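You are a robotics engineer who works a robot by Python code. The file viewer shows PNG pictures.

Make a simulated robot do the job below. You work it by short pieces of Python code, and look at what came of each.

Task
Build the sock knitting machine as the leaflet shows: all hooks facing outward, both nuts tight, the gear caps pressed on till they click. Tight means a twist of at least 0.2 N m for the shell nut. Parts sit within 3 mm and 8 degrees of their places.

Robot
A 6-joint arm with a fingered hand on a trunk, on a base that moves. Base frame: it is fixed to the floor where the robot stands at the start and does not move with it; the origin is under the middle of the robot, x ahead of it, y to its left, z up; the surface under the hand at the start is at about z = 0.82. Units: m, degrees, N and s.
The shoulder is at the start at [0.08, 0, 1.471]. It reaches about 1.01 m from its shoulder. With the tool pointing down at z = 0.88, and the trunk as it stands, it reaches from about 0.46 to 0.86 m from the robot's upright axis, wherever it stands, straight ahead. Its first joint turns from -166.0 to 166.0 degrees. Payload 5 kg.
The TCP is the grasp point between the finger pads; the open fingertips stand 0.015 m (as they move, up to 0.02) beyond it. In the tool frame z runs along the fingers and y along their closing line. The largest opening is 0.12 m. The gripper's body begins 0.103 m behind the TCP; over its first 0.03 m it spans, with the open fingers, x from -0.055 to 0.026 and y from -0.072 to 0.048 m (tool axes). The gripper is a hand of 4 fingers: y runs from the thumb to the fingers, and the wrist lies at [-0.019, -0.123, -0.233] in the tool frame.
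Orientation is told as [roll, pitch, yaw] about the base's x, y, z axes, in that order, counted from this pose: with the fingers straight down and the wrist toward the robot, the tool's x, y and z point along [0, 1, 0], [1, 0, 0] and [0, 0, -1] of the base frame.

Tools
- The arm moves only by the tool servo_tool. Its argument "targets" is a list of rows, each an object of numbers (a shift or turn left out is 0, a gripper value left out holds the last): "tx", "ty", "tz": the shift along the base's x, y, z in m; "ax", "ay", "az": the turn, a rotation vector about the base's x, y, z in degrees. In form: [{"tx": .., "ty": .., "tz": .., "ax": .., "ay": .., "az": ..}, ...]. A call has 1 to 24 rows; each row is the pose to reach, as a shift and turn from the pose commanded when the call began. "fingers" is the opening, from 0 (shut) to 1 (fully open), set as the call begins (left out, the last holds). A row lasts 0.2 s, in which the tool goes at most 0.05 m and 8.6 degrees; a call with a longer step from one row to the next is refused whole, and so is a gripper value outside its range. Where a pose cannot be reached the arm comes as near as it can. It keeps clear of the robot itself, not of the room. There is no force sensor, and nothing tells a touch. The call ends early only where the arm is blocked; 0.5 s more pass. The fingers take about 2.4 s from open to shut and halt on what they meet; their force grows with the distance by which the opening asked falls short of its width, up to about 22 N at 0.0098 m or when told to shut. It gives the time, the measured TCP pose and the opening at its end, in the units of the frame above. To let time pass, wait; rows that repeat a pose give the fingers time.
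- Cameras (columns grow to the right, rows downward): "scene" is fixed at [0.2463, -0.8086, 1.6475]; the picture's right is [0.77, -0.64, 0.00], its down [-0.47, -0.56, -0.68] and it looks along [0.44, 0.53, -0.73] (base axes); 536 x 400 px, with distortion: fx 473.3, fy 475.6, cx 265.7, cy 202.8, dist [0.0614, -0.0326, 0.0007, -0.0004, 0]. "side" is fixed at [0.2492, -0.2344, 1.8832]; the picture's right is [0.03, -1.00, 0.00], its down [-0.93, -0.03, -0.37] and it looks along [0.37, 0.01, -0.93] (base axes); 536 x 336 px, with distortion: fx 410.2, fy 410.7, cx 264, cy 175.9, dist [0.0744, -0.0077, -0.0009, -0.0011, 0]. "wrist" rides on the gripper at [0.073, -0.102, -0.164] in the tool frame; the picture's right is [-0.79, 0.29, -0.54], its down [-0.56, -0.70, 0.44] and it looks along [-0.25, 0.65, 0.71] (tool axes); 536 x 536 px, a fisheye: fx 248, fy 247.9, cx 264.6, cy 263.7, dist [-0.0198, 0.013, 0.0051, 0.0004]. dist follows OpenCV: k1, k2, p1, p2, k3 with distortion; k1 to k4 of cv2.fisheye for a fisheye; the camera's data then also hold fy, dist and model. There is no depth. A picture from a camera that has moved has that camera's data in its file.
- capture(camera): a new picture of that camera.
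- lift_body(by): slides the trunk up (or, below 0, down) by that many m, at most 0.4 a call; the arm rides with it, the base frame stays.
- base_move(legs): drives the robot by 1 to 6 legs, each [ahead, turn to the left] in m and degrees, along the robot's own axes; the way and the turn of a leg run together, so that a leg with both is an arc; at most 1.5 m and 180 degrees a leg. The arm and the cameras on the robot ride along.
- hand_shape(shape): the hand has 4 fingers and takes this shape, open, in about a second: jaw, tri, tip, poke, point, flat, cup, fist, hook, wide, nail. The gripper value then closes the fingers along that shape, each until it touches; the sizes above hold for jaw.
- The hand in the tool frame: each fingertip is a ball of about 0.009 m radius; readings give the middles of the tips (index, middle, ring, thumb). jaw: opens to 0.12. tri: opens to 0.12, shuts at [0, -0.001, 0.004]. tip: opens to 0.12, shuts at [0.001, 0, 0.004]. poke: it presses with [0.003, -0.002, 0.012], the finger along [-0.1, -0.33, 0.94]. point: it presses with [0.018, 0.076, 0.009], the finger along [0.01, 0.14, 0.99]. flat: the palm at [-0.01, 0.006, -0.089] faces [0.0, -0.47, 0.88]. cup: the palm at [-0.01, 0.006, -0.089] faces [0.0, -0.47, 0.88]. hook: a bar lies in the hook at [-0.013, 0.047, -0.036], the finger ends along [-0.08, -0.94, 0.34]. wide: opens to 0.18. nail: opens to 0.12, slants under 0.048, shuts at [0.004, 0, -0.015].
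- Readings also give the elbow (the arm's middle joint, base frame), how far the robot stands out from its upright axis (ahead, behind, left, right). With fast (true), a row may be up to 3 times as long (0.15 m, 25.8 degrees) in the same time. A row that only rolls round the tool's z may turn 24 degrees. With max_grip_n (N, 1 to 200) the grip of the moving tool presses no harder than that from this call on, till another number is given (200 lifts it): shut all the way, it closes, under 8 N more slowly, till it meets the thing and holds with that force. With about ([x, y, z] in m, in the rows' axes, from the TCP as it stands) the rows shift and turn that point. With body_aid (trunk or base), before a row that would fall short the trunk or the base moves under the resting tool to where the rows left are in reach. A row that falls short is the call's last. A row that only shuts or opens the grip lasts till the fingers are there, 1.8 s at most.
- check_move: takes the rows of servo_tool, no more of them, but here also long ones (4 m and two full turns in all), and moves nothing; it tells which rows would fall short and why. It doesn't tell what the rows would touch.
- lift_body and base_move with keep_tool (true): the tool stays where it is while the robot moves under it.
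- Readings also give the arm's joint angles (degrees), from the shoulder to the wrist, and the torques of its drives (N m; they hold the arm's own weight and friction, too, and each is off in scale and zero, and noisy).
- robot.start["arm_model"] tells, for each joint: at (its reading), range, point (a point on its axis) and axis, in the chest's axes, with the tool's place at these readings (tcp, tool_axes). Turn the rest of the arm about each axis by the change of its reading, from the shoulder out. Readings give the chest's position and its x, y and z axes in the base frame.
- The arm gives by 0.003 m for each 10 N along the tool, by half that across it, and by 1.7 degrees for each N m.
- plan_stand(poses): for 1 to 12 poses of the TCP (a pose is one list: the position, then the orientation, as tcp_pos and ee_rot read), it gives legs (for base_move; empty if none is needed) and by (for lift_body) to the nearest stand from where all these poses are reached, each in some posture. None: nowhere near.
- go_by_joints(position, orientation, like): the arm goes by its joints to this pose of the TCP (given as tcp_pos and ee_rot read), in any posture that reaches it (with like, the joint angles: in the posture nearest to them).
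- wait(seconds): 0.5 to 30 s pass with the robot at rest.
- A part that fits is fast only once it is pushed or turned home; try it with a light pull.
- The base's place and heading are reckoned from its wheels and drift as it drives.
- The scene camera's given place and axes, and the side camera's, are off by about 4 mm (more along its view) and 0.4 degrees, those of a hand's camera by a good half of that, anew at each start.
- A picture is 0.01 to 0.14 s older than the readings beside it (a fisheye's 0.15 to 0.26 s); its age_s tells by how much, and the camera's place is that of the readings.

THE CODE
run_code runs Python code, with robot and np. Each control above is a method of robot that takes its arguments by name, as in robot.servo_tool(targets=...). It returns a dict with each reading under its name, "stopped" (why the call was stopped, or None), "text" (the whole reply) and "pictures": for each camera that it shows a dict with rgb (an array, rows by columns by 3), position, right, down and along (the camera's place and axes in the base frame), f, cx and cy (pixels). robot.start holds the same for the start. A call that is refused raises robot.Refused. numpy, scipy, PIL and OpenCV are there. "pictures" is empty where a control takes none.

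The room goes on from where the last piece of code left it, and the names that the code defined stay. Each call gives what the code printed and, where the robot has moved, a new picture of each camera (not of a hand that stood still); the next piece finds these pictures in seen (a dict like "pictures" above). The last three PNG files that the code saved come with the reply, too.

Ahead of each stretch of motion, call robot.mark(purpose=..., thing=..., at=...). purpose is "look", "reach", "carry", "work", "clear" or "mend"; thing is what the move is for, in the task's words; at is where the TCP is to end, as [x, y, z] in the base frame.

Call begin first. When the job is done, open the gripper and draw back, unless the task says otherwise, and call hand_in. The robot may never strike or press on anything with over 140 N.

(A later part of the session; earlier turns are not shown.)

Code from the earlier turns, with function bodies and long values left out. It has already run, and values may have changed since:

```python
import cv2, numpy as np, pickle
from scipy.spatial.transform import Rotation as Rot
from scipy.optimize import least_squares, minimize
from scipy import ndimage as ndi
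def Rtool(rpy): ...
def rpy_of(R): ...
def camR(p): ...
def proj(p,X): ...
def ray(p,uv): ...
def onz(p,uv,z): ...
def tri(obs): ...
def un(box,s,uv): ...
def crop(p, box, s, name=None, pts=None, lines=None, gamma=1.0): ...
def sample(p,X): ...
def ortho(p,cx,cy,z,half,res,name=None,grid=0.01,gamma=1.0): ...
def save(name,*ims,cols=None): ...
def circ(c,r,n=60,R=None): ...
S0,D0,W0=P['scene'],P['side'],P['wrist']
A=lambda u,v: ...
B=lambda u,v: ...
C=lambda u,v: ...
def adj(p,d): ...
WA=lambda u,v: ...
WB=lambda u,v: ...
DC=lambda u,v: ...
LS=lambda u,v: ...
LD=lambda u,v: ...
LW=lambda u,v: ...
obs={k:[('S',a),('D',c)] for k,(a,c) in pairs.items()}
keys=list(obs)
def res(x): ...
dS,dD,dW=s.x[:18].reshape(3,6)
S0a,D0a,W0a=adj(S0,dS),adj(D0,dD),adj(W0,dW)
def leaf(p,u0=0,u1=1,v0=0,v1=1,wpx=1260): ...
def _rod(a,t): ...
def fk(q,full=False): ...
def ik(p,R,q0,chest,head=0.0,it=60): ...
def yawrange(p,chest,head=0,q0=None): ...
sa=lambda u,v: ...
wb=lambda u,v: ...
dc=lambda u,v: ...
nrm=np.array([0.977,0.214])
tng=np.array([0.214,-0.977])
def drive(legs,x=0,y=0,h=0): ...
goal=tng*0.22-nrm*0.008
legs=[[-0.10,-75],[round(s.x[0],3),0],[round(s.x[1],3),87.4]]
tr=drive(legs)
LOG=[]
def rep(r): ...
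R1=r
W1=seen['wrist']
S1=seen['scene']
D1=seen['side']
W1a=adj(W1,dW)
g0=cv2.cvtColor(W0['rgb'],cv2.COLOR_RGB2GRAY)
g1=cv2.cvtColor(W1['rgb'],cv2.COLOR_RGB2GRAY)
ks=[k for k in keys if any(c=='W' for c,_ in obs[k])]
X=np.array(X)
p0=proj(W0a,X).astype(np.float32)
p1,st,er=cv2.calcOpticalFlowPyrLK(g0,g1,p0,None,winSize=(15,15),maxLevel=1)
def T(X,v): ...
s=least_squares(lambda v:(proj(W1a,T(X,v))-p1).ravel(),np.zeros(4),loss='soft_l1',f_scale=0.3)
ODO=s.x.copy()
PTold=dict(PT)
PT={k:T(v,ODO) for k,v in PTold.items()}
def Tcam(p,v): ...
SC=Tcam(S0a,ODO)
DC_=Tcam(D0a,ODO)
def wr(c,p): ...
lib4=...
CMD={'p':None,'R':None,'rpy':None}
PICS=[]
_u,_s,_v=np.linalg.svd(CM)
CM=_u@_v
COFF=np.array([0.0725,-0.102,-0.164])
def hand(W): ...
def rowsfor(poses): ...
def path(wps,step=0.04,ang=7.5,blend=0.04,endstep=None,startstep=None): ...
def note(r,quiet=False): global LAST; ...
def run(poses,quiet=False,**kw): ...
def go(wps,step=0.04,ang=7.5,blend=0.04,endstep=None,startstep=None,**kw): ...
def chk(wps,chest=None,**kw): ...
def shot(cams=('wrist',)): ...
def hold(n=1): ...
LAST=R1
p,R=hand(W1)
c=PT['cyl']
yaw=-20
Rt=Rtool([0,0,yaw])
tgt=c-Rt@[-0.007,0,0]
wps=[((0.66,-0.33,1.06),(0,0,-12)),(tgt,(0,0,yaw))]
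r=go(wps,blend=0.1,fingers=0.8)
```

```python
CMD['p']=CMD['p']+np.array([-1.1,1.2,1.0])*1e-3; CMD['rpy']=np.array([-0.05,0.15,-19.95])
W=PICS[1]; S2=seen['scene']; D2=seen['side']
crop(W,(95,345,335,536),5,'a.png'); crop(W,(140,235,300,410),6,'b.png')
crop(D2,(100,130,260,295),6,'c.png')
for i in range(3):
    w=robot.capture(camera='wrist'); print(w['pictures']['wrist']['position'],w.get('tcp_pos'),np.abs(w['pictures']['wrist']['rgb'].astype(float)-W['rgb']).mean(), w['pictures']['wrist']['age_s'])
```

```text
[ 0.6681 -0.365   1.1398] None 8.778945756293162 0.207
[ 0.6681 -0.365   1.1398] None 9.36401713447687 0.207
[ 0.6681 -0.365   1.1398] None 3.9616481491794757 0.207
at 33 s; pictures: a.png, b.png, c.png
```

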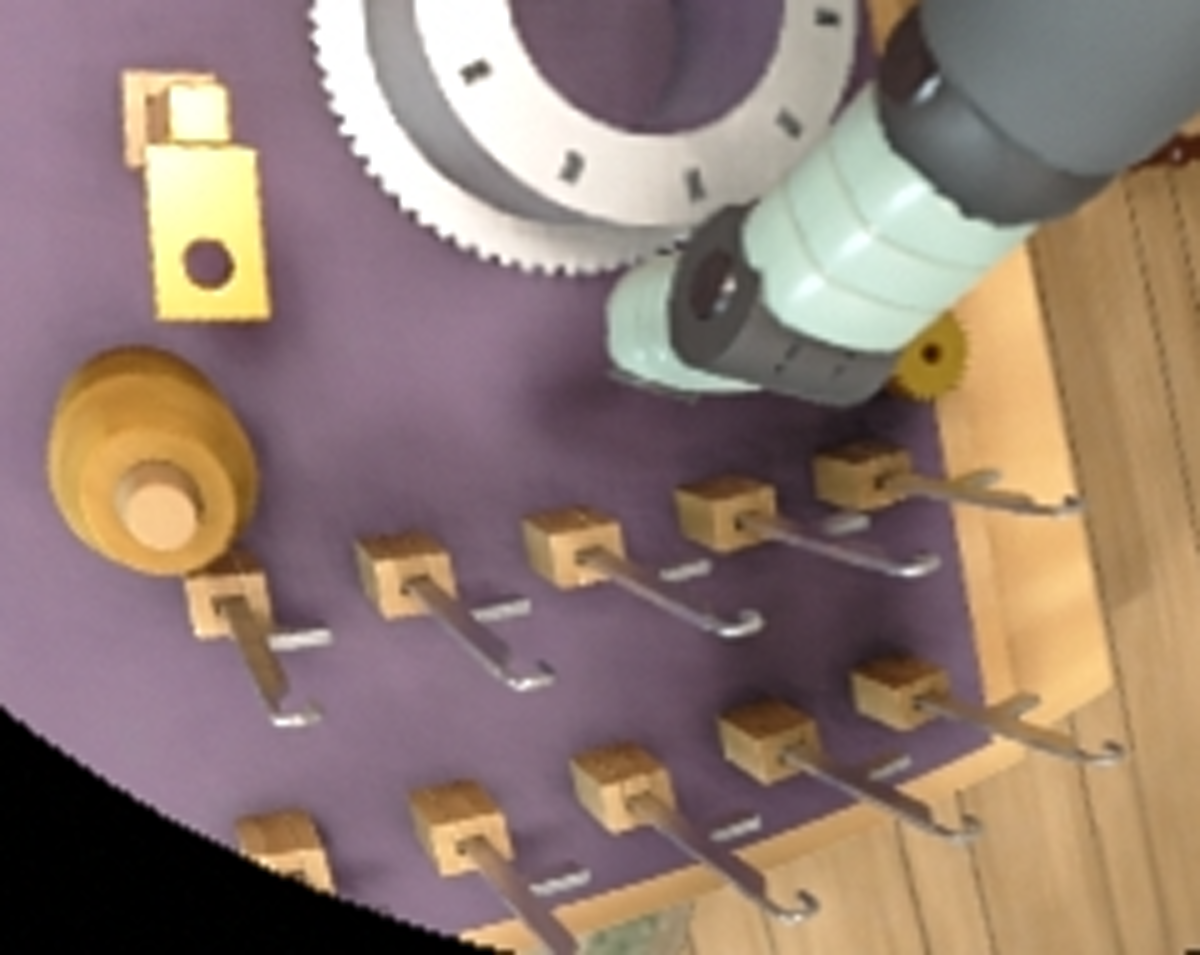

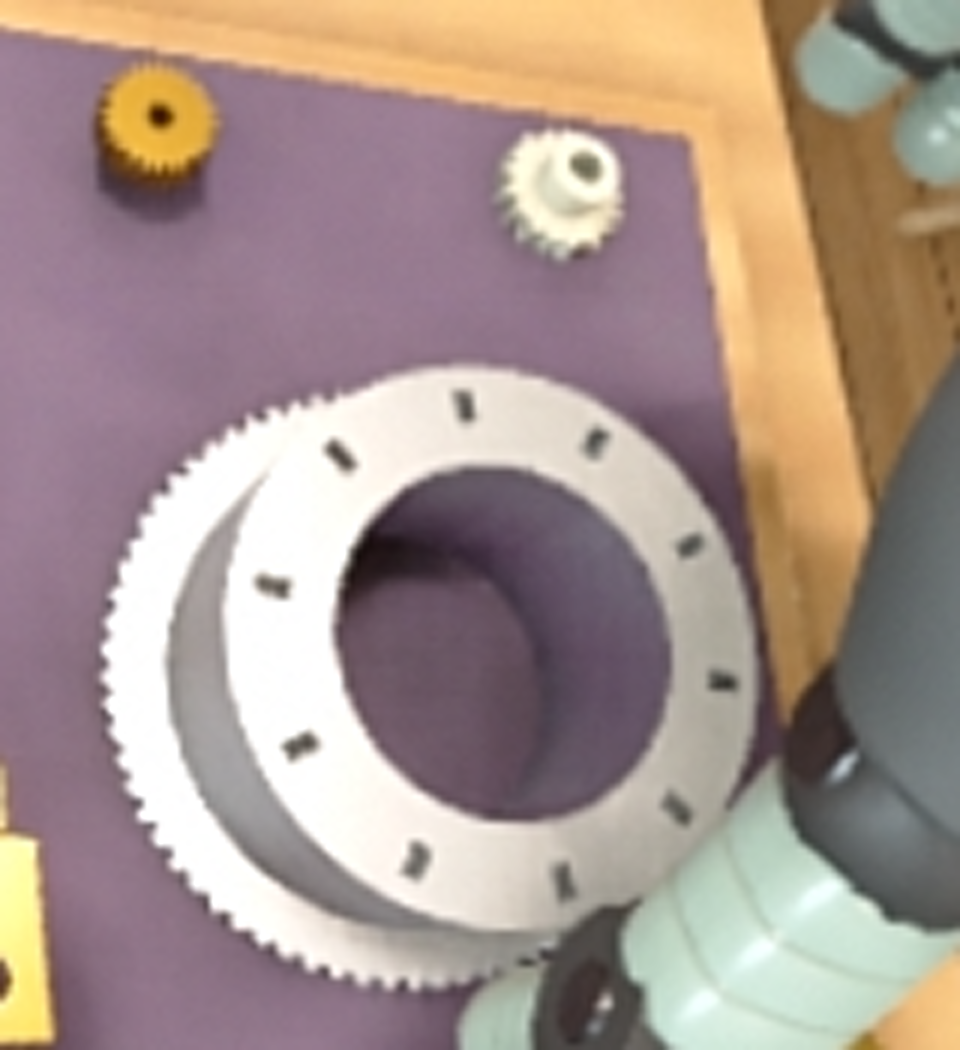

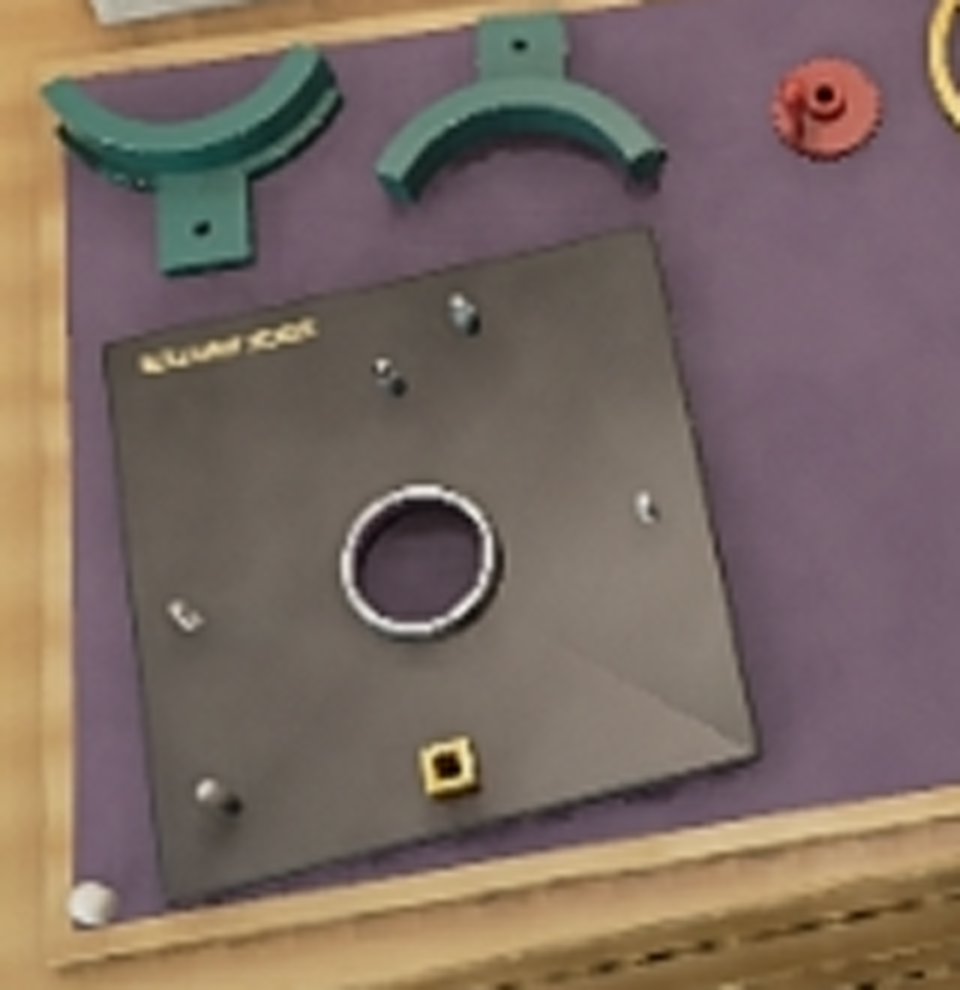

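```python
lib5=r'''
PAR={}; PRI={}; OBS=[]; VIEW={}
def setp(**kw):
    for k,v in kw.items(): PAR[k]=np.atleast_1d(np.array(v,float))
def wpose(W):
    p,R=hand(W); e=rpy_of(R); e[2]=W['rpy'][2]+(e[2]-W['rpy'][2]+180)%360-180
    return 0.8*W['tcp']+0.2*p, Rtool(0.5*(e+W['rpy']))
def addview(name,pic,kind,sig=(0.0004,0.1)):
    VIEW[name]=dict(pic=pic,kind=kind)
    if kind=='W':
        VIEW[name]['pose']=wpose(pic); PAR['v_'+name]=np.zeros(6); PRI['v_'+name]=(np.zeros(6),np.array([sig[0]]*3+[np.radians(sig[1])]*3))
def hpose(name,P=None):
    P=P or PAR; p,R=VIEW[name]['pose']; d=P['v_'+name]
    return p+d[:3], Rot.from_rotvec(d[3:]).as_matrix()@R
def wcam(pic,p,R,P=None):
    P=P or PAR; q=dict(pic); m=P['mount']; Rc=Rot.from_rotvec(m[3:]).as_matrix()@CM
    q['position']=p+R@(COFF+m[:3]); q['right'],q['down'],q['along']=Rc@R.T; return q
def cam(name,P=None):
    P=P or PAR; v=VIEW[name]
    if v['kind']=='W': return wcam(v['pic'],*hpose(name,P),P)
    return adj(v['pic'],P['cam'+v['kind']])
def findedge(img,uv,n,rng=2.5,pol=0,ch=None):
    im=img.astype(np.float32)
    t=np.arange(-rng-1,rng+1.01,0.25); tg=np.stack([-n[:,1],n[:,0]],1)
    prof=0
    for o in (-0.7,0,0.7):
        Q=uv[:,None,:]+t[None,:,None]*n[:,None,:]+o*tg[:,None,:]
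        prof=prof+np.stack([ndi.map_coordinates(im[...,k],[Q[...,1],Q[...,0]],order=1,mode='nearest') for k in range(3)],-1)/3
    g=ndi.gaussian_filter1d(prof,2.0,axis=1,order=1)*4
    if pol==0: m=np.linalg.norm(g,axis=2)/1.73
    else: m=pol*(g@np.array(ch if ch is not None else [1/3,1/3,1/3]))
    mm=m[:,4:-4]; i=mm.argmax(1)+4; r=np.arange(len(uv))
    a,b,c=m[r,i-1],m[r,i],m[r,i+1]; den=a-2*b+c
    off=np.where(den<-1e-6,0.5*(a-c)/np.minimum(den,-1e-6),0)
    ok=(b>=a)&(b>=c)
    return t[i]+0.25*np.clip(off,-1,1), np.where(ok,b,0)
def addpt(view,f,uv,sig=0.3,tag=''):
    if isinstance(f,str): tag=tag or f; f=(lambda k:lambda P:P[k][:3])(f)
    OBS.append(dict(view=view,kind='pt',f=f,uv=np.array(uv,float),sig=sig,tag=tag))
def addedge(view,f,ts,rng=2.5,pol=0,ch=None,thr=8,sig=0.3,tag=''):
    o=dict(view=view,kind='edge',f=f,ts0=np.array(ts,float),rng=rng,pol=pol,ch=ch,thr=thr,sig=sig,tag=tag); OBS.append(o); extract(o); return o
def extract(o,rng=None):
    c=cam(o['view']); ts=o['ts0']; uv=proj(c,o['f'](PAR,ts)); d=proj(c,o['f'](PAR,ts+1e-3))-uv; d/=np.linalg.norm(d,axis=1)[:,None]+1e-12
    n=np.stack([-d[:,1],d[:,0]],1); off,m=findedge(c['rgb'],uv,n,rng or o['rng'],o['pol'],o['ch'])
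    h,w=c['rgb'].shape[:2]; ok=(m>o['thr'])&(uv[:,0]>3)&(uv[:,0]<w-4)&(uv[:,1]>3)&(uv[:,1]<h-4)
    if c['model']=='fisheye': ok&=np.hypot(uv[:,0]-267.5,uv[:,1]-267.5)<266
    o['ts']=ts[ok]; o['n']=n[ok]; o['uv']=(uv+off[:,None]*n)[ok]; o['w']=min(1,np.sqrt(12/max(ok.sum(),1)))
def ores(o,c,P):
    if o['kind']=='pt': return (proj(c,o['f'](P))-o['uv']).ravel()
    if len(o['ts'])==0: return np.zeros(0)
    return ((proj(c,o['f'](P,o['ts']))-o['uv'])*o['n']).sum(1)
class Track(dict):
    def __init__(s,d): super().__init__(d); s.used=set()
    def __getitem__(s,k): s.used.add(k); return super().__getitem__(k)
def solve(free=None,obs=None,iters=6,reex=1,verbose=True,rng=None):
    obs=OBS if obs is None else obs
    for o in obs:
        t=Track(PAR); ores(o,cam(o['view'],t),t)
        if o['kind']=='edge': o['f'](t,o['ts0'][:1])
        o['dep']=t.used
    allk=sorted(set().union(*[o['dep'] for o in obs])); free=[k for k in (allk if free is None else free) if k in allk]
    obs=[o for o in obs if o['dep']&set(free)]
    idx={}; n=0
    for k in free: idx[k]=np.arange(n,n+len(PAR[k])); n+=len(PAR[k])
    for rep_ in range(reex+1):
        if rep_>0:
            for o in obs:
                if o['kind']=='edge': extract(o,rng or min(o['rng'],1.5))
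        for it in range(iters):
            H=np.zeros((n,n)); b=np.zeros(n); cc={}
            def gc(v,k=None,j=None,P=PAR):
                key=(v,k,j)
                if key not in cc: cc[key]=cam(v,P)
                return cc[key]
            for o in obs:
                r=ores(o,gc(o['view']),PAR)
                if len(r)==0: continue
                cols=[];J=[]
                for k in o['dep']:
                    if k not in idx: continue
                    isc=k in('mount','camS','camD') or k=='v_'+o['view']
                    for j in range(len(PAR[k])):
                        P=dict(PAR); P[k]=PAR[k].copy(); P[k][j]+=1e-6
                        J.append((ores(o,gc(o['view'],k,j,P) if isc else gc(o['view']),P)-r)/1e-6); cols.append(idx[k][j])
                J=np.array(J).T; w=o.get('w',1)**2/o['sig']**2/(1+(r/(2*o['sig']))**2)
                H[np.ix_(cols,cols)]+=J.T@(J*w[:,None]); b[cols]+=J.T@(w*r)
            for k in free:
                if k in PRI: m,s_=PRI[k]; H[idx[k],idx[k]]+=1/s_**2; b[idx[k]]+=(PAR[k]-m)/s_**2
            H[np.arange(n),np.arange(n)]+=1e2
            dx=-np.linalg.solve(H,b)
            for k in free: PAR[k]=PAR[k]+dx[idx[k]]
            if np.abs(dx).max()<2e-6: break
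    C_=np.linalg.inv(H); SD={k:np.sqrt(np.diag(C_)[idx[k]]) for k in free}
    if verbose:
        for k in free:
            if verbose is True or any(k.startswith(s) for s in verbose): print(k,(PAR[k]*1e3).round(1),'+-',(SD[k]*1e3).round(1))
    return SD
def resid(obs=None,lim=0.0):
    for o in (OBS if obs is None else obs):
        r=ores(o,cam(o['view']),PAR)
        if len(r) and np.sqrt((r**2).mean())>lim: print(' ',o['view'],o['tag'],len(r),'rms %.2f'%np.sqrt((r**2).mean()),'med %.2f'%np.median(r), r.round(1) if len(r)==2 else '')
def show(view,box,s,name=None,obs=None,gamma=1.0,lines=None):
    c=cam(view); L=list(lines or []); pts=[]
    for o in (OBS if obs is None else obs):
        if o['view']!=view: continue
        if o['kind']=='edge': L.append(proj(c,o['f'](PAR,o['ts0']))); pts+=list(o['uv'])
        else:
            for q in proj(c,o['f'](PAR)).reshape(-1,2): L+= [q+[[-1,0],[1,0]],q+[[0,-1],[0,1]]]
            pts+=list(o['uv'].reshape(-1,2))
    return crop(c,box,s,name,pts=np.array(pts) if pts else None,lines=L,gamma=gamma)
def hc(c,r,t): return np.stack([c[0]+r*np.cos(t),c[1]+r*np.sin(t),c[2]+0*t],-1)
def deg(a,b,n): return np.radians(np.linspace(a,b,n))
def rz(a): return np.array([[np.cos(a),-np.sin(a),0],[np.sin(a),np.cos(a),0],[0,0,1]])
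def blob(img,uv,r=4,dark=True):
    g=img.astype(float).mean(2); uv=np.array(uv,float)
    for k in range(3):
        x0,y0=np.round(uv).astype(int); R_=int(r)+2; ys,xs=np.mgrid[y0-R_:y0+R_+1,x0-R_:x0+R_+1]; p=g[ys,xs]; d=np.hypot(xs-uv[0],ys-uv[1])
        bg=np.median(p[(d>r-0.7)&(d<r+0.8)]); w=(bg-p if dark else p-bg); w=np.clip(w-0.15*w[d<r].max(),0,None)*(d<r)
        uv=np.array([(w*xs).sum(),(w*ys).sum()])/w.sum()
    return uv
def avgpic(c,n=4,first=None):
    ps=[first] if first is not None else []
    while len(ps)<n: ps.append(robot.capture(camera=c)['pictures'][c])
    q=dict(ps[-1]); q['rgb']=np.clip(np.mean([p['rgb'].astype(float) for p in ps],0)+0.5,0,255).astype(np.uint8); return q
def shot(n=4,fixed=False):
    W=avgpic('wrist',n); W['tcp']=np.array(LAST['tcp_pos']); W['rpy']=np.array(LAST['ee_rot']); W['cmd']=(CMD['p'].copy(),CMD['rpy'].copy()); W['tips']=np.array(LAST['fingertips']); W['id']=len(PICS); PICS.append(W)
    p,R=hand(W); nm='w%d'%W['id']; addview(nm,W,'W')
    print(nm,'hand-tcp mm',((p-W['tcp'])*1e3).round(1),'rot',rpy_of(R).round(2),W['rpy'])
    if fixed: addview('s%d'%W['id'],avgpic('scene',n),'S'); addview('d%d'%W['id'],avgpic('side',n),'D')
    return nm
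'''
open('lib.py','a').write(lib5); exec(lib5)
setp(mount=np.zeros(6),camS=dS,camD=dD)
PRI['mount']=(np.zeros(6),np.array([.0025]*3+[np.radians(.25)]*3))
for k in ('camS','camD'): PRI[k]=(np.zeros(6),np.array([.005,.005,.007]+[np.radians(.45)]*3))
addview('w0',PICS[0],'W'); addview('s0',S0,'S'); addview('d0',D0,'D')
v=shot(6,True); print(v)
for k in ['nutA','nutB','pinion','masthole','bobbin','capB','matFR','matNR','sh1hole','sh2hole','crankhub','crankknob','capA','LTR','LTL','LBR','LBL','sock','studL','studR','pin1','pin2','bpin','pFL','pFR','pNL','pNR']:
    setp(**{k:PT[k]})
    for c_,uv in obs[k]:
        if c_=='W':
            uv1,_,_=cv2.calcOpticalFlowPyrLK(g0,g1,np.array([uv],np.float32),None,winSize=(11,11),maxLevel=1); addpt('w0',k,uv1[0],0.4)
        else: addpt({'S':'s0','D':'d0'}[c_],k,uv,0.35)
a_=lambda u,v:un((95,345),5,(u,v)); b_=lambda u,v:un((140,235),6,(u,v)); c2=lambda u,v:un((100,130),6,(u,v))
for k,uv in dict(nutA=b_(160,117),pinion=b_(585,166),nutB=a_(932,353),masthole=a_(209,263),bobbin=a_(161,514),matFR=b_(691,136)).items(): addpt('w2',k,uv)
for k,uv in dict(sh2hole=c2(520,45),sock=c2(447,766),studR=c2(646,501),pin1=c2(383,367),pin2=c2(458,301),pFR=c2(650,226),crankknob=c2(795,92)).items(): addpt('d2',k,uv,0.4)
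setp(cyl=np.r_[PT['cyl'],np.radians(16.3)],cyld=[0.055,0.034,0.0465],ring=np.r_[PT['ring'],0.057,0.048])
slot=lambda P,k,key='cyl':P[key][:3]+P['cyld'][2]*np.array([np.cos(P[key][3]+k*np.pi/5),np.sin(P[key][3]+k*np.pi/5),0])
solve(verbose=False,reex=0)
for vn,rr in (('w2',4.5),('s0',2.5),('d0',2.2)):
    c_=cam(vn)
    for k in range(10):
        uv=blob(c_['rgb'],proj(c_,slot(PAR,k)),rr); addpt(vn,(lambda k:lambda P:slot(P,k))(k),uv,0.3,'slot%d'%k)
    addedge(vn,lambda P,t:hc(P['cyl'],P['cyld'][1],t),deg(0,355,72),tag='bore',rng=2.5)
addedge('w0',lambda P,t:hc(P['cyl'],P['cyld'][1],t),deg(0,350,36),tag='bore',rng=2)
solve(verbose=('mount','cam','cyl','v_','nut','pin','stud','sock','p'))
resid(lim=0.45)
show('w2',(140,270,300,410),6,'a.png')
```

```text
w2 hand-tcp mm [ 0.3 -0.  -0.2] rot [ -0.21   0.29 -19.88] [ -0.2   0.2 -19.9]
w2
camD [-1.7  1.6 -0.8  0.   0.8 -2.6] +- [3.  3.2 2.5 3.2 2.6 2.3]
camS [-9.6  0.3  4.4  6.3 -4.7  5.4] +- [2.5 3.1 2.5 3.1 2.7 2.3]
cyl [ 732.6 -472.6  892.5  280. ] +- [2.5 2.2 2.7 3.3]
cyld [55.  33.9 45.9] +- [100.    0.2   0.2]
mount [ 0.3  1.2 -0.6  3.6  0.7 -1. ] +- [2.1 2.2 2.2 2.5 2.5 2.6]
nutA [ 840.9 -394.5  854.5] +- [3.1 2.4 3.3]
nutB [ 646.1 -575.7  854.6] +- [2.4 2.1 2.8]
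pFL [622.2 171.7 845.7] +- [3.2 3.2 3.8]
pFR [685.8 -65.4 845.9] +- [2.9 2.5 3.1]
pNL [382.1 107.4 844.6] +- [2.6 2.6 3.2]
pNR [ 445.6 -129.3  844.6] +- [2.4 2.2 3. ]
pin1 [604.   39.6 877.1] +- [2.8 2.6 3.2]
pin2 [635.   10.4 876.2] +- [2.9 2.6 3.1]
pinion [ 865.1 -500.9  852.4] +- [3.  2.4 3.1]
sock [434.8  -6.2 868.3] +- [2.5 2.3 3. ]
studL [496.6 112.1 870.3] +- [2.7 2.7 3.3]
studR [548.1 -77.4 870.6] +- [2.6 2.3 2.9]
v_w0 [-0.1 -0.1  0.  -0.   0.4  0.2] +- [0.4 0.4 0.4 1.5 1.6 1.4]
v_w2 [ 0.2  0.  -0.   0.1  0.2 -0.7] +- [0.4 0.4 0.4 1.6 1.6 1.5]
  s0 crankknob 2 rms 0.51 med 0.26 [-0.2  0.7]
  d0 studL 2 rms 0.48 med 0.47 [0.6 0.4]
  w0 pNL 2 rms 0.82 med 0.59 [1.2 0. ]
  w0 pNR 2 rms 4.09 med -2.66 [ 0.5 -5.8]
  d2 crankknob 2 rms 0.49 med -0.42 [-0.7 -0.2]
  s0 slot6 2 rms 3.42 med -3.20 [-2.  -4.4]
  s0 slot7 2 rms 4.14 med -4.14 [-4.4 -3.9]
at 33 s; pictures: a.png
```

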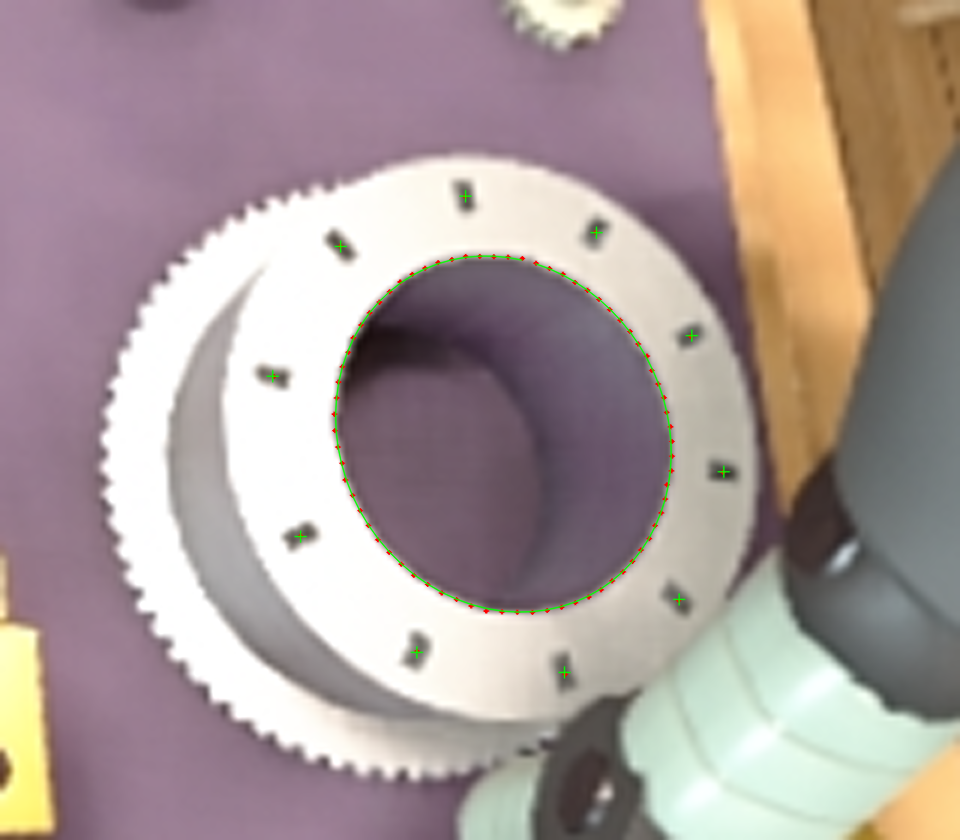

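```python
def drop(view,*tags):
    OBS[:]=[o for o in OBS if not(o['view']==view and (not tags or o['tag'] in tags))]
drop('s0','slot6','slot7'); drop('w0','pNR')
c=PAR['cyl'][:3]; Rt=Rtool([0,0,-20]); tgt=c-Rt@[-0.007,0,0]; tgt[2]=0.876
r=go([(tgt+[0,0,0.05],(0,0,-20)),(tgt,(0,0,-20))],step=0.025,fingers=0.74)
v=shot(4,True); print(r['fingertips'])
```

```text
t 34.3 stop None tcp [0.7341, -0.4666, 0.875] [0.2, -0.3, -19.9] err mm [-0.8 -0.6 -1. ] w 0.1337 q [39.3, 26.0, 0.0, 68.1, 5.0, -57.1, -7.9] tq [0.12, 25.18, -0.11, 11.43, 0.31, 1.29, 0.09] chest z 1.4713
  TEXT: ["joints allow a turn about the tool's z of: [80.0, -60.0]"]
w3 hand-tcp mm [ 0.9 -0.1  0.5] rot [  0.15  -0.32 -19.86] [  0.2  -0.3 -19.9]
[[0.009, 0.0763, 0.0006], [-0.0141, 0.0756, 0.0013], [-0.0364, 0.0766, -0.004], [-0.0003, -0.0761, -0.0005]]
at 34 s; pictures: scene, wrist, side
```

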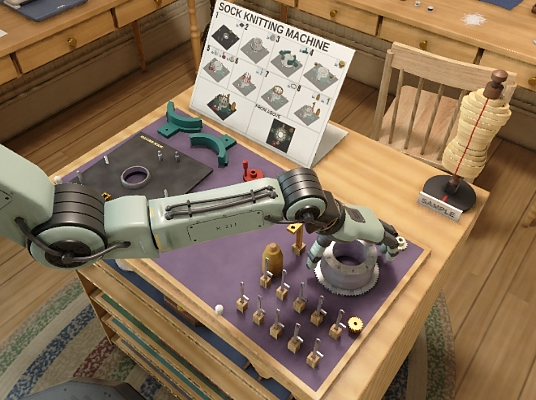

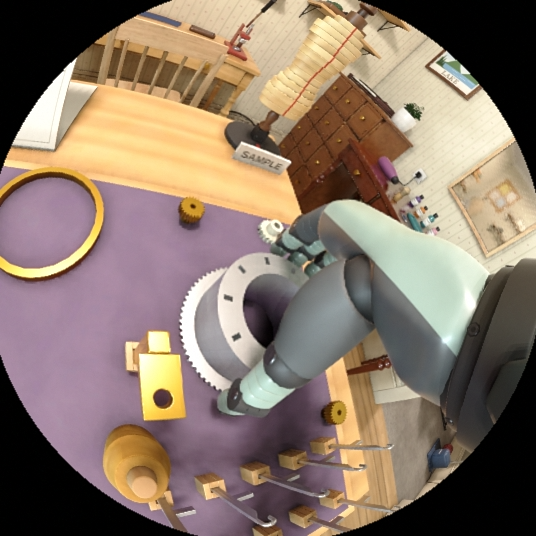

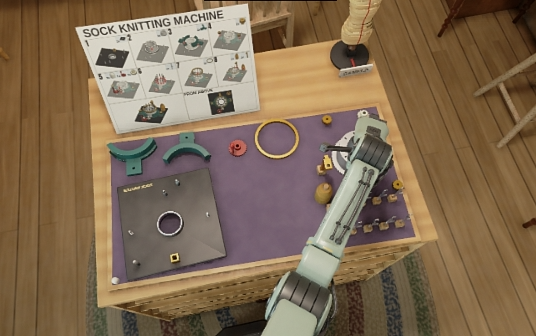

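```python
c3=cam('w3')
for k,rr in (('nutA',3.5),('pinion',3.5),('nutB',3.5),('masthole',13)):
    uv=blob(c3['rgb'],proj(c3,PAR[k]),rr); print(k,uv,proj(c3,PAR[k])); addpt('w3',k,uv,0.3)
for k in range(10): print(k,proj(c3,slot(PAR,k)))
crop(c3,(170,190,330,420),5,'a.png',pts=[proj(c3,slot(PAR,k)) for k in range(10)]+[proj(c3,PAR[k]) for k in ('nutA','pinion')])
crop(c3,(180,390,420,536),5,'b.png')
crop(c3,(90,315,230,525),5,'c.png')
```

```text
nutA [192.5202 205.8677] [191.3847 205.9055]
pinion [276.5841 224.9772] [275.7169 224.6333]
nutB [338.8892 412.1138] [338.8434 412.8654]
masthole [162.3491 398.427 ] [159.8141 398.9159]
0 [265.9063 260.1991]
1 [240.2947 268.6667]
2 [226.4153 297.4782]
3 [234.6583 336.8266]
4 [262.9029 365.2164]
5 [294.7857 368.7788]
6 [315.9504 351.1189]
7 [321.5637 322.8104]
8 [312.6226 293.3785]
9 [292.452  270.3339]
at 34 s; pictures: a.png, b.png, c.png
```

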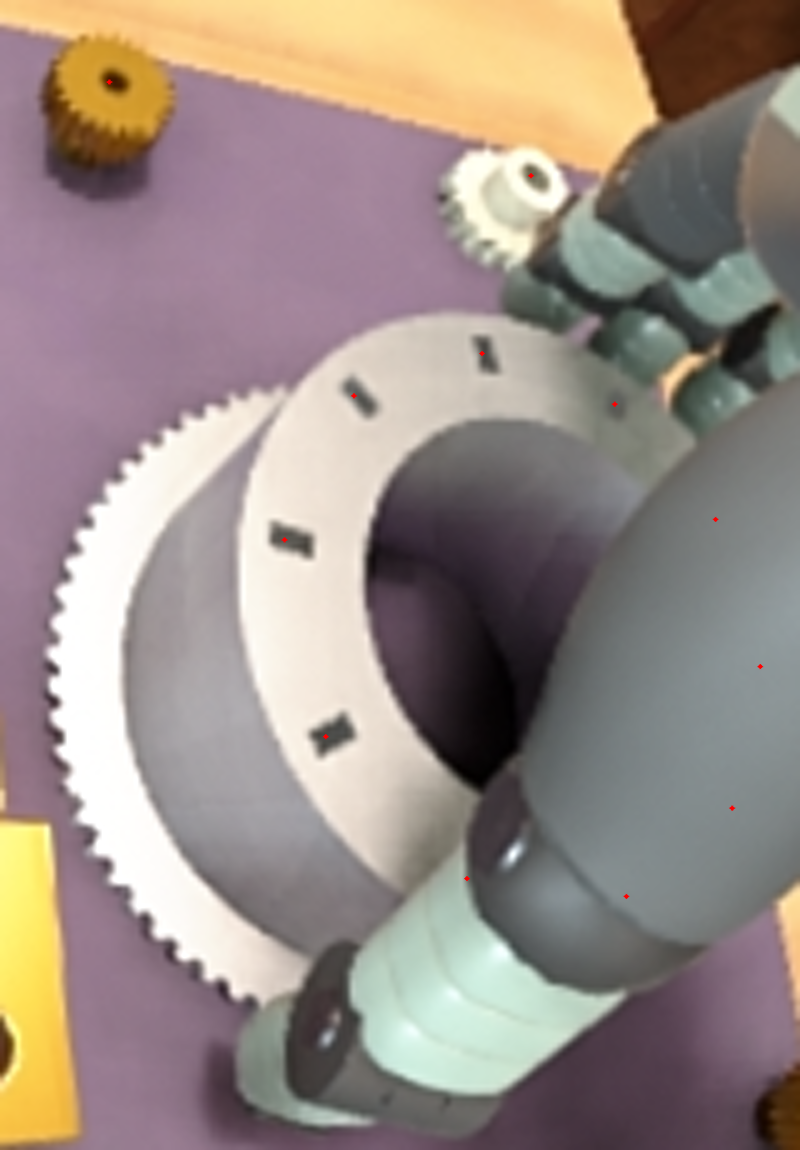

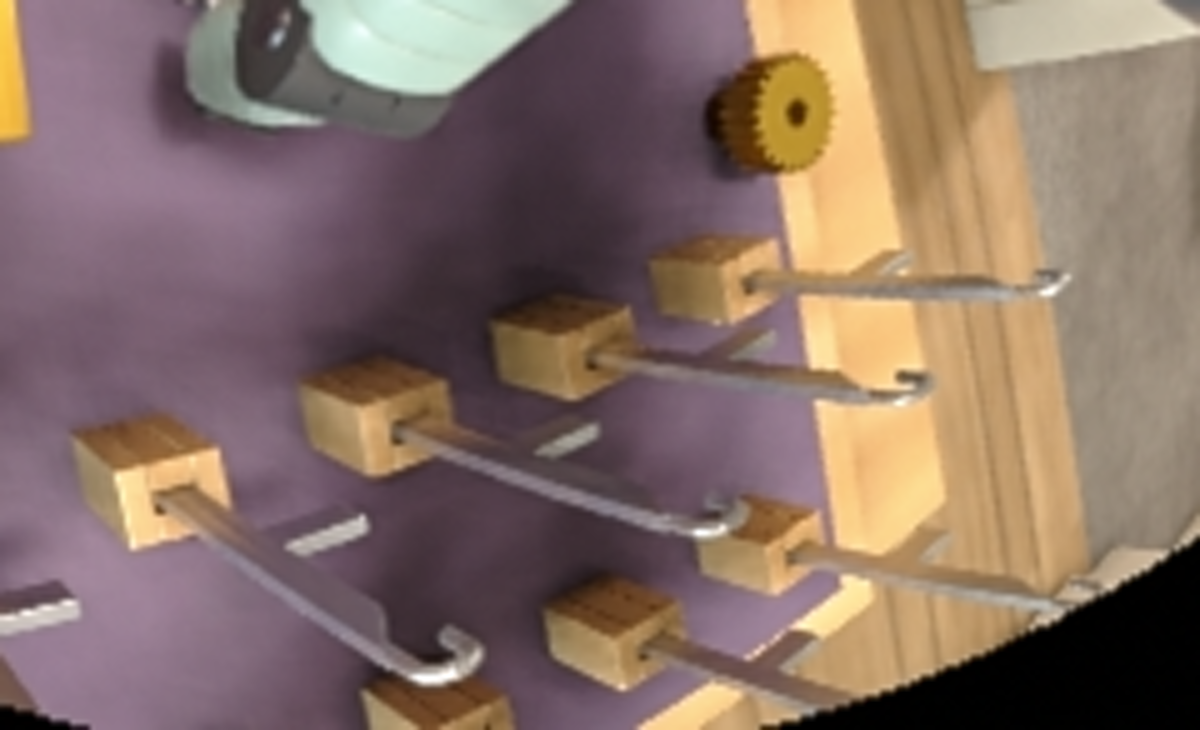

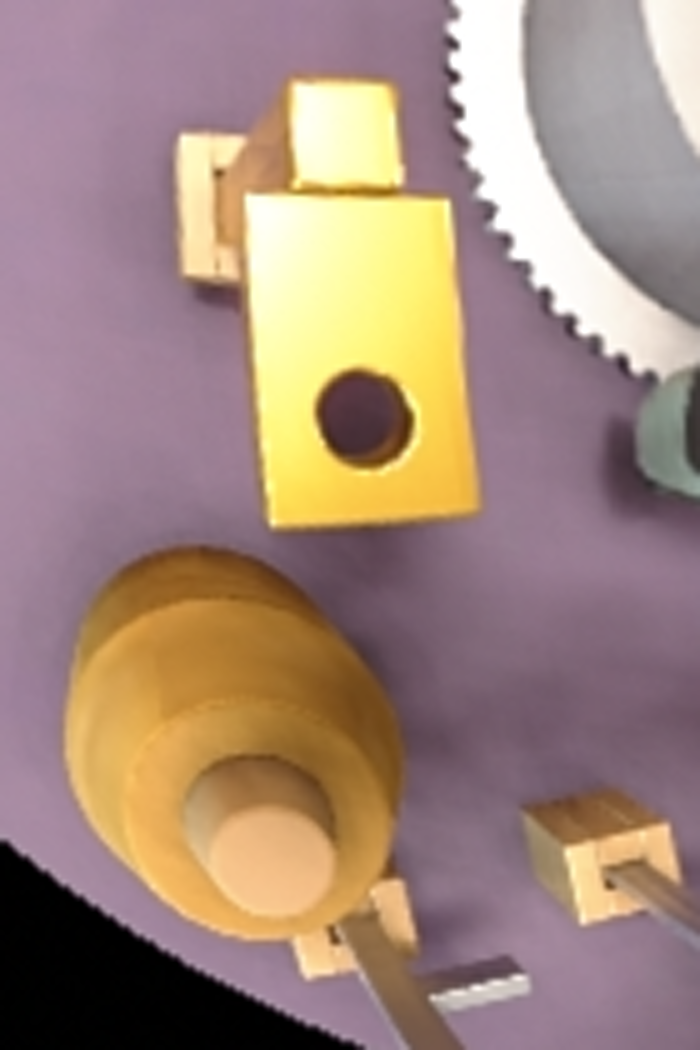

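```python
for k in range(4):
    uv=blob(c3['rgb'],proj(c3,slot(PAR,k))+[1,0],7); addpt('w3',(lambda k:lambda P:slot(P,k))(k),uv,0.25,'slot%d'%k)
addedge('w3',lambda P,t:hc(P['cyl'],P['cyld'][1],t),deg(-20,135,30),tag='bore',rng=3,pol=0)
addedge('w3',lambda P,t:hc(P['cyl'],P['cyld'][0],t),deg(70,140,15),tag='out',rng=3)
addedge('w3',lambda P,t:hc(P['cyl'],P['cyld'][0],t),deg(10,50,8),tag='out',rng=3)
addedge('w2',lambda P,t:hc(P['cyl'],P['cyld'][0],t),deg(-100,40,25),tag='out',rng=2)
addedge('w2',lambda P,t:hc(P['cyl'],P['cyld'][0],t),deg(80,150,12),tag='out',rng=2)
c_=lambda u,v:un((90,315),5,(u,v)); b3=lambda u,v:un((180,390),5,(u,v))
addpt('w3','bobbin',c_(272,861))
# mast plate corners
for nm,(p2,p3) in dict(m1=((146,146),(245,196)),m2=((256,145),(450,198)),m3=((271,319),(481,513)),m4=((157,322),(270,529)),m5=((168,84),(290,80)),m6=((225,82),(397,83))).items():
    X,_=tri([(cam('w2'),a_(*p2)),(cam('w3'),c_(*p3))]); setp(**{nm:X}); addpt('w2',nm,a_(*p2),0.4); addpt('w3',nm,c_(*p3),0.4)
for vn in ('w2','w3'): PRI['v_'+vn]=(np.zeros(6),np.array([.001]*3+[np.radians(.2)]*3))
PRI['v_w0']=PRI['v_w2']
solve(verbose=('mount','cam','cyl','v_','nut','pinion','m','bob'))
resid(lim=0.4)
for vn in ('w0','w2','w3'):
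    p,R=hpose(vn); W=VIEW[vn]['pic']; print(vn,'fit-tcp',(p-W['tcp'])*1e3,'fit-cam',(p-hand(W)[0])*1e3,'fit-cmd',(p-W['cmd'][0])*1e3,rpy_of(R),W['rpy'],W['cmd'][1])
```

```text
bobbin [ 614.8 -378.5  913.2] +- [2.3 2.2 2.6]
camD [-0.4  1.7 -1.5 -0.3  1.6 -1.3] +- [3.1 3.3 2.9 3.1 2.8 2.7]
camS [-7.8  0.8  3.4  6.  -3.7  6.4] +- [2.7 3.1 2.9 3.  2.9 2.6]
cyl [ 733.5 -473.1  892.1  280.4] +- [2.5 2.3 2.6 3.4]
cyld [53.9 34.  45.9] +- [0.2 0.2 0.2]
m1 [ 678.8 -370.4  933.9] +- [2.4 2.2 4.5]
m2 [ 682.5 -388.3  932.3] +- [2.4 2.3 3.5]
m3 [ 654.7 -393.3  931. ] +- [2.3 2.3 3.7]
m4 [ 651.4 -375.2  932.6] +- [2.4 2.2 5.8]
m5 [ 689.3 -372.6  934.8] +- [2.4 2.2 3.6]
m6 [ 691.6 -382.   933.4] +- [2.4 2.3 3.5]
masthole [ 662.  -381.9  935.9] +- [2.3 2.2 2.6]
matFR [ 899.6 -543.   832.8] +- [3.1 2.7 3.2]
matNR [ 513.1 -615.2  832.6] +- [2.4 2.3 3.4]
mount [ 0.3  1.4 -0.5  2.7  0.8 -0.4] +- [2.1 2.2 2.2 2.6 2.7 2.8]
nutA [ 841.5 -395.   854.8] +- [3.  2.5 3.1]
nutB [ 647.2 -576.5  853.8] +- [2.4 2.3 2.8]
pinion [ 865.8 -501.5  852.4] +- [3.  2.6 3. ]
v_w0 [-0.5 -0.3  0.2  0.   0.5  0.7] +- [0.9 0.9 0.8 2.5 2.7 2.2]
v_w2 [ 0.8 -0.7 -0.4  1.4  0.5 -1.2] +- [0.7 0.7 0.7 2.6 2.5 2.1]
v_w3 [ 0.   0.8  0.3 -0.9  1.  -0.6] +- [0.7 0.7 0.7 2.5 2.4 2.1]
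  s0 crankknob 2 rms 0.53 med 0.28 [-0.2  0.7]
  d0 studL 2 rms 0.45 med 0.44 [0.5 0.4]
  w0 pNL 2 rms 0.87 med 0.63 [1.2 0. ]
  d2 crankknob 2 rms 0.51 med -0.43 [-0.7 -0.2]
w0 fit-tcp [-0.3281 -0.5442 -0.018 ] fit-cam [-1.4055  0.6326  1.1814] fit-cmd [-1.4055  0.6326  1.1814] [0.2434 0.1209 0.044 ] [0.2 0.1 0. ] [0.2832 0.0804 0.0066]
w2 fit-tcp [ 0.8595 -0.7202 -0.4592] fit-cam [ 0.5721 -0.6883 -0.3041] fit-cmd [ 0.6258 -0.5639 -0.7592] [ -0.1396   0.3017 -19.9593] [ -0.2   0.2 -19.9] [ -0.05   0.15 -19.95]
w3 fit-tcp [0.2197 0.7623 0.3699] fit-cam [-0.6804  0.8982 -0.1017] fit-cmd [-0.6267  0.1998 -0.6301] [  0.1125  -0.2736 -19.918 ] [  0.2  -0.3 -19.9] [  0.   0. -20.]
at 34 s; pictures: none, as the robot has not moved
```

```python
r=run(hold(1),fingers=0.0); print(r['fingertips'])
robot.mark(purpose='carry',thing='cylinder',at=[0.524,0.024,0.892])
r=go([(CMD['p']+[0,0,0.03],CMD['rpy'])],step=0.015); print(r['fingertips'])
v=shot(4,True)
```

```text
t 35.6 stop None tcp [0.7344, -0.4667, 0.8751] [0.2, -0.3, -19.9] err mm [-0.5 -0.7 -0.9] w 0.111 q [39.3, 26.0, 0.0, 68.1, 5.0, -57.1, -7.9] tq [0.62, 24.9, 0.01, 10.23, 0.36, 0.89, -0.02] chest z 1.4713
  TEXT: ["joints allow a turn about the tool's z of: [80.0, -60.0]"]
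[[0.0079, 0.0686, 0.0032], [-0.0135, 0.0613, 0.0044], [-0.0353, 0.0585, -0.0001], [0.0, -0.0687, 0.0019]]
t 37.7 stop None tcp [0.7348, -0.4669, 0.9049] [0.3, -0.3, -19.9] err mm [-0.1 -0.9 -1.1] w 0.107 q [39.3, 26.0, 0.0, 73.2, 4.8, -62.2, -7.3] tq [-0.11, 32.14, -0.37, 16.16, 0.46, 2.12, 0.17] chest z 1.4697
  TEXT: ["joints allow a turn about the tool's z of: [90.0, -70.0]"]
[[0.0086, 0.0651, 0.0058], [-0.0143, 0.0595, 0.0048], [-0.0353, 0.0584, -0.0001], [0.0001, -0.0608, 0.0041]]
w4 hand-tcp mm [ 0.1 -0.3 -0.4] rot [  0.21  -0.17 -19.85] [  0.3  -0.3 -19.9]
at 38 s; pictures: scene, wrist, side
```

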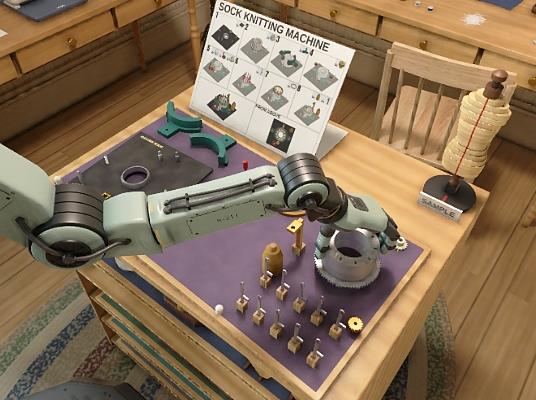

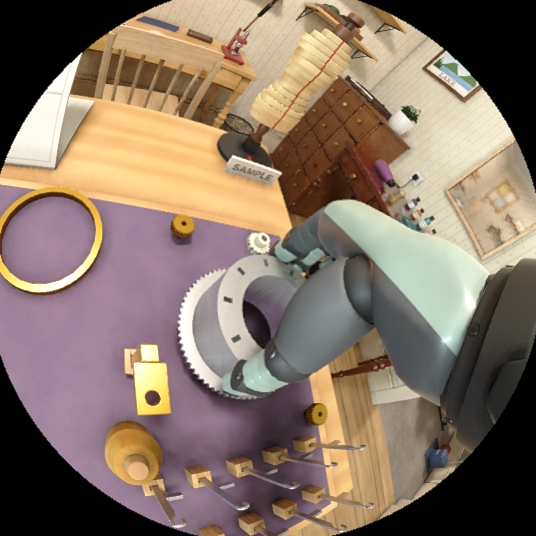

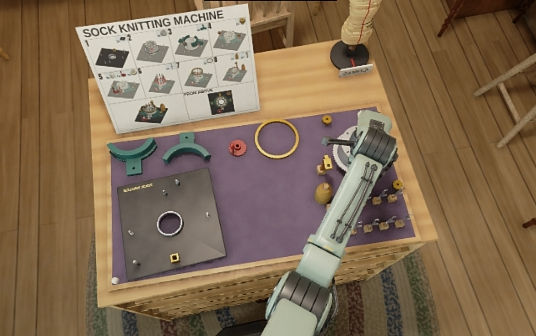

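```python
setp(cylh=[0.052])
addedge('w3',lambda P,t:hc(P['cyl'][:3]-[0,0,P['cylh'][0]],P['cyld'][0],t),deg(85,150,20),tag='junc',rng=4,pol=1)
addedge('w2',lambda P,t:hc(P['cyl'][:3]-[0,0,P['cylh'][0]],P['cyld'][0],t),deg(75,165,20),tag='junc',rng=3,pol=1)
solve(['cylh'])
def track(v0,v1,names,win=13):
    c0,c1=cam(v0),cam(v1); out={}
    for k in names:
        X=PAR[k][:3]; t=np.arange(-win,win+1); d=np.linalg.norm(X-c1['position'])/c1['f']*0.5
        G=X+np.stack([*np.meshgrid(t*d,t*d,indexing='ij'),np.zeros((len(t),len(t)))],-1)
        t2=np.arange(-win-10,win+11); G2=X+np.stack([*np.meshgrid(t2*d,t2*d,indexing='ij'),np.zeros((len(t2),len(t2)))],-1)
        A_=sample(c0,G).astype(np.float32); B_=sample(c1,G2).astype(np.float32)
        m=cv2.matchTemplate(B_,A_,cv2.TM_CCOEFF_NORMED); i,j=np.unravel_index(m.argmax(),m.shape)
        if not(0<i<20 and 0<j<20) or m.max()<0.75: print('lost',k,m.max()); continue
        di=0.5*(m[i-1,j]-m[i+1,j])/(m[i-1,j]-2*m[i,j]+m[i+1,j]); dj=0.5*(m[i,j-1]-m[i,j+1])/(m[i,j-1]-2*m[i,j]+m[i,j+1])
        out[k]=proj(c1,X+[(i+di-10)*d,(j+dj-10)*d,0]); addpt(v1,k,out[k],0.3)
    return out
PRI['v_w4']=PRI['v_w2']
track('w3','w4',['nutA','pinion','nutB','masthole','bobbin','m1','m2','m3','m4','m5','m6'])
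solve(['v_w4'])
def inhand(vn,key):
    def f(P,X):
        p,R=hpose(vn,P); v=P[key]; Rl=Rot.from_rotvec(v[3:]).as_matrix()@np.diag([1,-1,-1.])
        return p+(np.asarray(X)@Rl.T+v[:3])@R.T
    return f
p,R=hpose('w3'); Rl=R.T@rz(PAR['cyl'][3]); setp(cylH=np.r_[R.T@(PAR['cyl'][:3]-p),Rot.from_matrix(Rl@np.diag([1,-1,-1.])).as_rotvec()]); print(PAR['cylH'])
def cylobs(vn,key):
    F=inhand(vn,key); c_=cam(vn)
    for k in range(4):
        f=(lambda k:lambda P:F(P,hc([0,0,0],P['cyld'][2],np.array(k*np.pi/5))))(k)
        addpt(vn,f,blob(c_['rgb'],proj(c_,f(PAR)),7),0.25,'slot%d'%k)
    solve([key],verbose=False)
    addedge(vn,lambda P,t:F(P,hc([0,0,0],P['cyld'][1],t)),deg(-20,100,25),tag='bore',rng=3)
    addedge(vn,lambda P,t:F(P,hc([0,0,0],P['cyld'][0],t)),deg(55,115,15),tag='out',rng=3)
    addedge(vn,lambda P,t:F(P,hc([0,0,0],P['cyld'][0],t)),deg(-5,35,8),tag='out',rng=3)
    addedge(vn,lambda P,t:F(P,hc([0,0,-P['cylh'][0]],P['cyld'][0],t)),deg(70,130,20),tag='junc',rng=4,pol=1)
    solve([key]); 
    Q=F(PAR,np.array([[0,0,0],[0,0,-0.06],[0.05,0,0]])); print('top',Q[0],'bottom',Q[1],'axis',(Q[0]-Q[1])/.06,'phase',np.degrees(np.arctan2(*(Q[2]-Q[0])[1::-1])))
PRI['cylH']=(PAR['cylH'].copy(),np.array([.005]*3+[.05]*3))
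cylobs('w4','cylH')
save('a.png',show('w3',(170,240,320,410),4),show('w4',(170,240,320,410),4))
```

```text
cylh [52.4] +- [0.2]
lost m2 0.6979087
v_w4 [ 0.4  1.1  0.2 -1.3  0.7 -0.6] +- [0.1 0.1 0.2 1.6 1.4 1. ]
[-0.0071  0.0018 -0.0168  0.0035 -0.0041  0.9427]
cylH [ -8.4   3.7 -13.1 -44.8  21.  917.4] +- [ 0.2  0.5  0.7 13.8 12.   4.5]
top [ 0.7358 -0.475   0.9181] bottom [ 0.7388 -0.4759  0.8581] axis [-0.0493  0.0157  0.9987] phase 17.551425125324258
at 38 s; pictures: a.png
```

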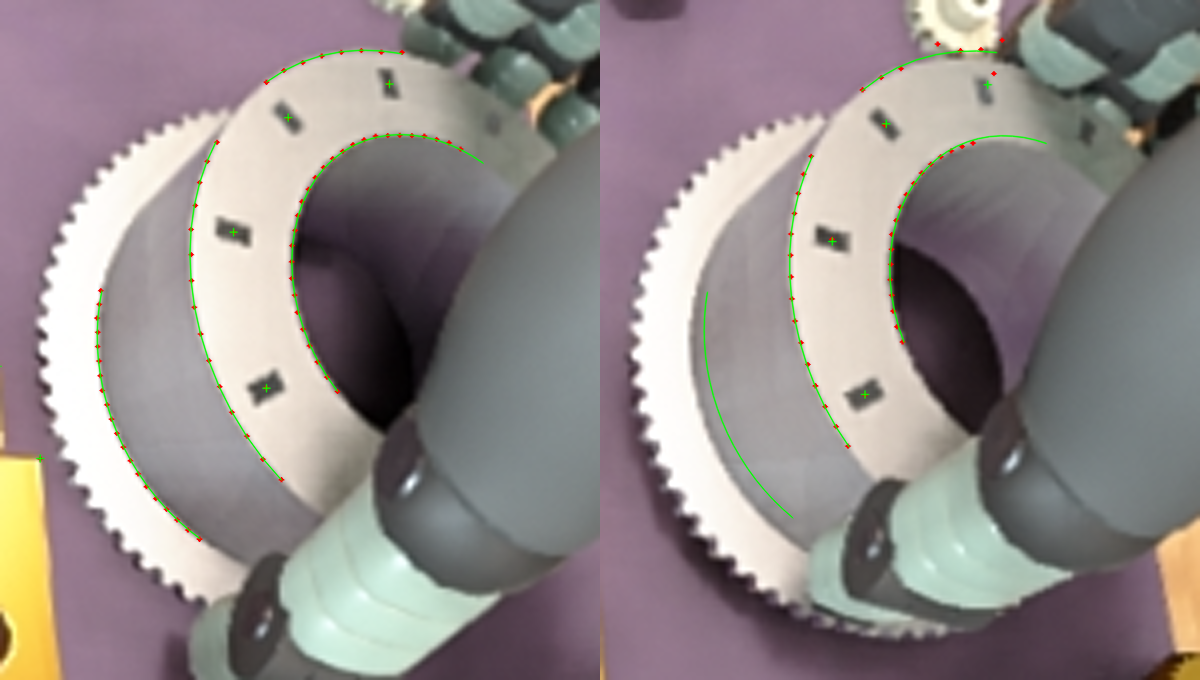

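```python
def cylobs(vn,key):
    OBS[:]=[o for o in OBS if not(o['view']==vn and (o['tag'].startswith('slot') or o['tag'] in('bore','out','junc')))]
    F=inhand(vn,key); c_=cam(vn)
    addedge(vn,lambda P,t:F(P,hc([0,0,-P['cylh'][0]],P['cyld'][0],t)),deg(70,125,20),tag='junc',rng=4,pol=1)
    for k in range(4):
        f=(lambda k:lambda P:F(P,hc([0,0,0],P['cyld'][2],np.array(k*np.pi/5))))(k)
        addpt(vn,f,blob(c_['rgb'],proj(c_,f(PAR)),5 if k==0 else 7),0.3,'slot%d'%k)
    addedge(vn,lambda P,t:F(P,hc([0,0,0],P['cyld'][1],t)),deg(0,100,25),tag='bore',rng=3)
    addedge(vn,lambda P,t:F(P,hc([0,0,0],P['cyld'][0],t)),deg(55,115,15),tag='out',rng=3)
    solve([key],reex=2)
    Q=F(PAR,np.array([[0,0,0],[0,0,-0.06],[0.05,0,0]])); print('top',Q[0],'bottom',Q[1],'axis',(Q[0]-Q[1])/.06,'phase',np.degrees(np.arctan2(*(Q[2]-Q[0])[1::-1])))
    resid([o for o in OBS if o['view']==vn and o['tag'][:3] in('slo','bor','out','jun')])
PAR['cylH']=PRI['cylH'][0].copy()+[0,0,0.003,0,0,0]
cylobs('w4','cylH')
show('w4',(170,240,320,410),5,'a.png')
```

```text
cylH [ -7.5   1.  -14.7  30.6  16.9 936.2] +- [0.1 0.2 0.5 2.5 5.6 3.3]
top [ 0.7336 -0.4732  0.9196] bottom [ 0.7334 -0.4712  0.8597] axis [ 0.0037 -0.0341  0.9994] phase 16.444986948585004
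  w4 junc 20 rms 0.11 med -0.03 
  w4 slot0 2 rms 0.10 med -0.10 [-0.1 -0.1]
  w4 slot1 2 rms 0.11 med -0.04 [ 0.1 -0.1]
  w4 slot2 2 rms 0.06 med -0.01 [ 0.1 -0.1]
  w4 slot3 2 rms 0.10 med 0.10 [0.1 0.1]
  w4 bore 25 rms 0.20 med -0.12 
  w4 out 15 rms 0.19 med 0.02
at 38 s; pictures: a.png
```

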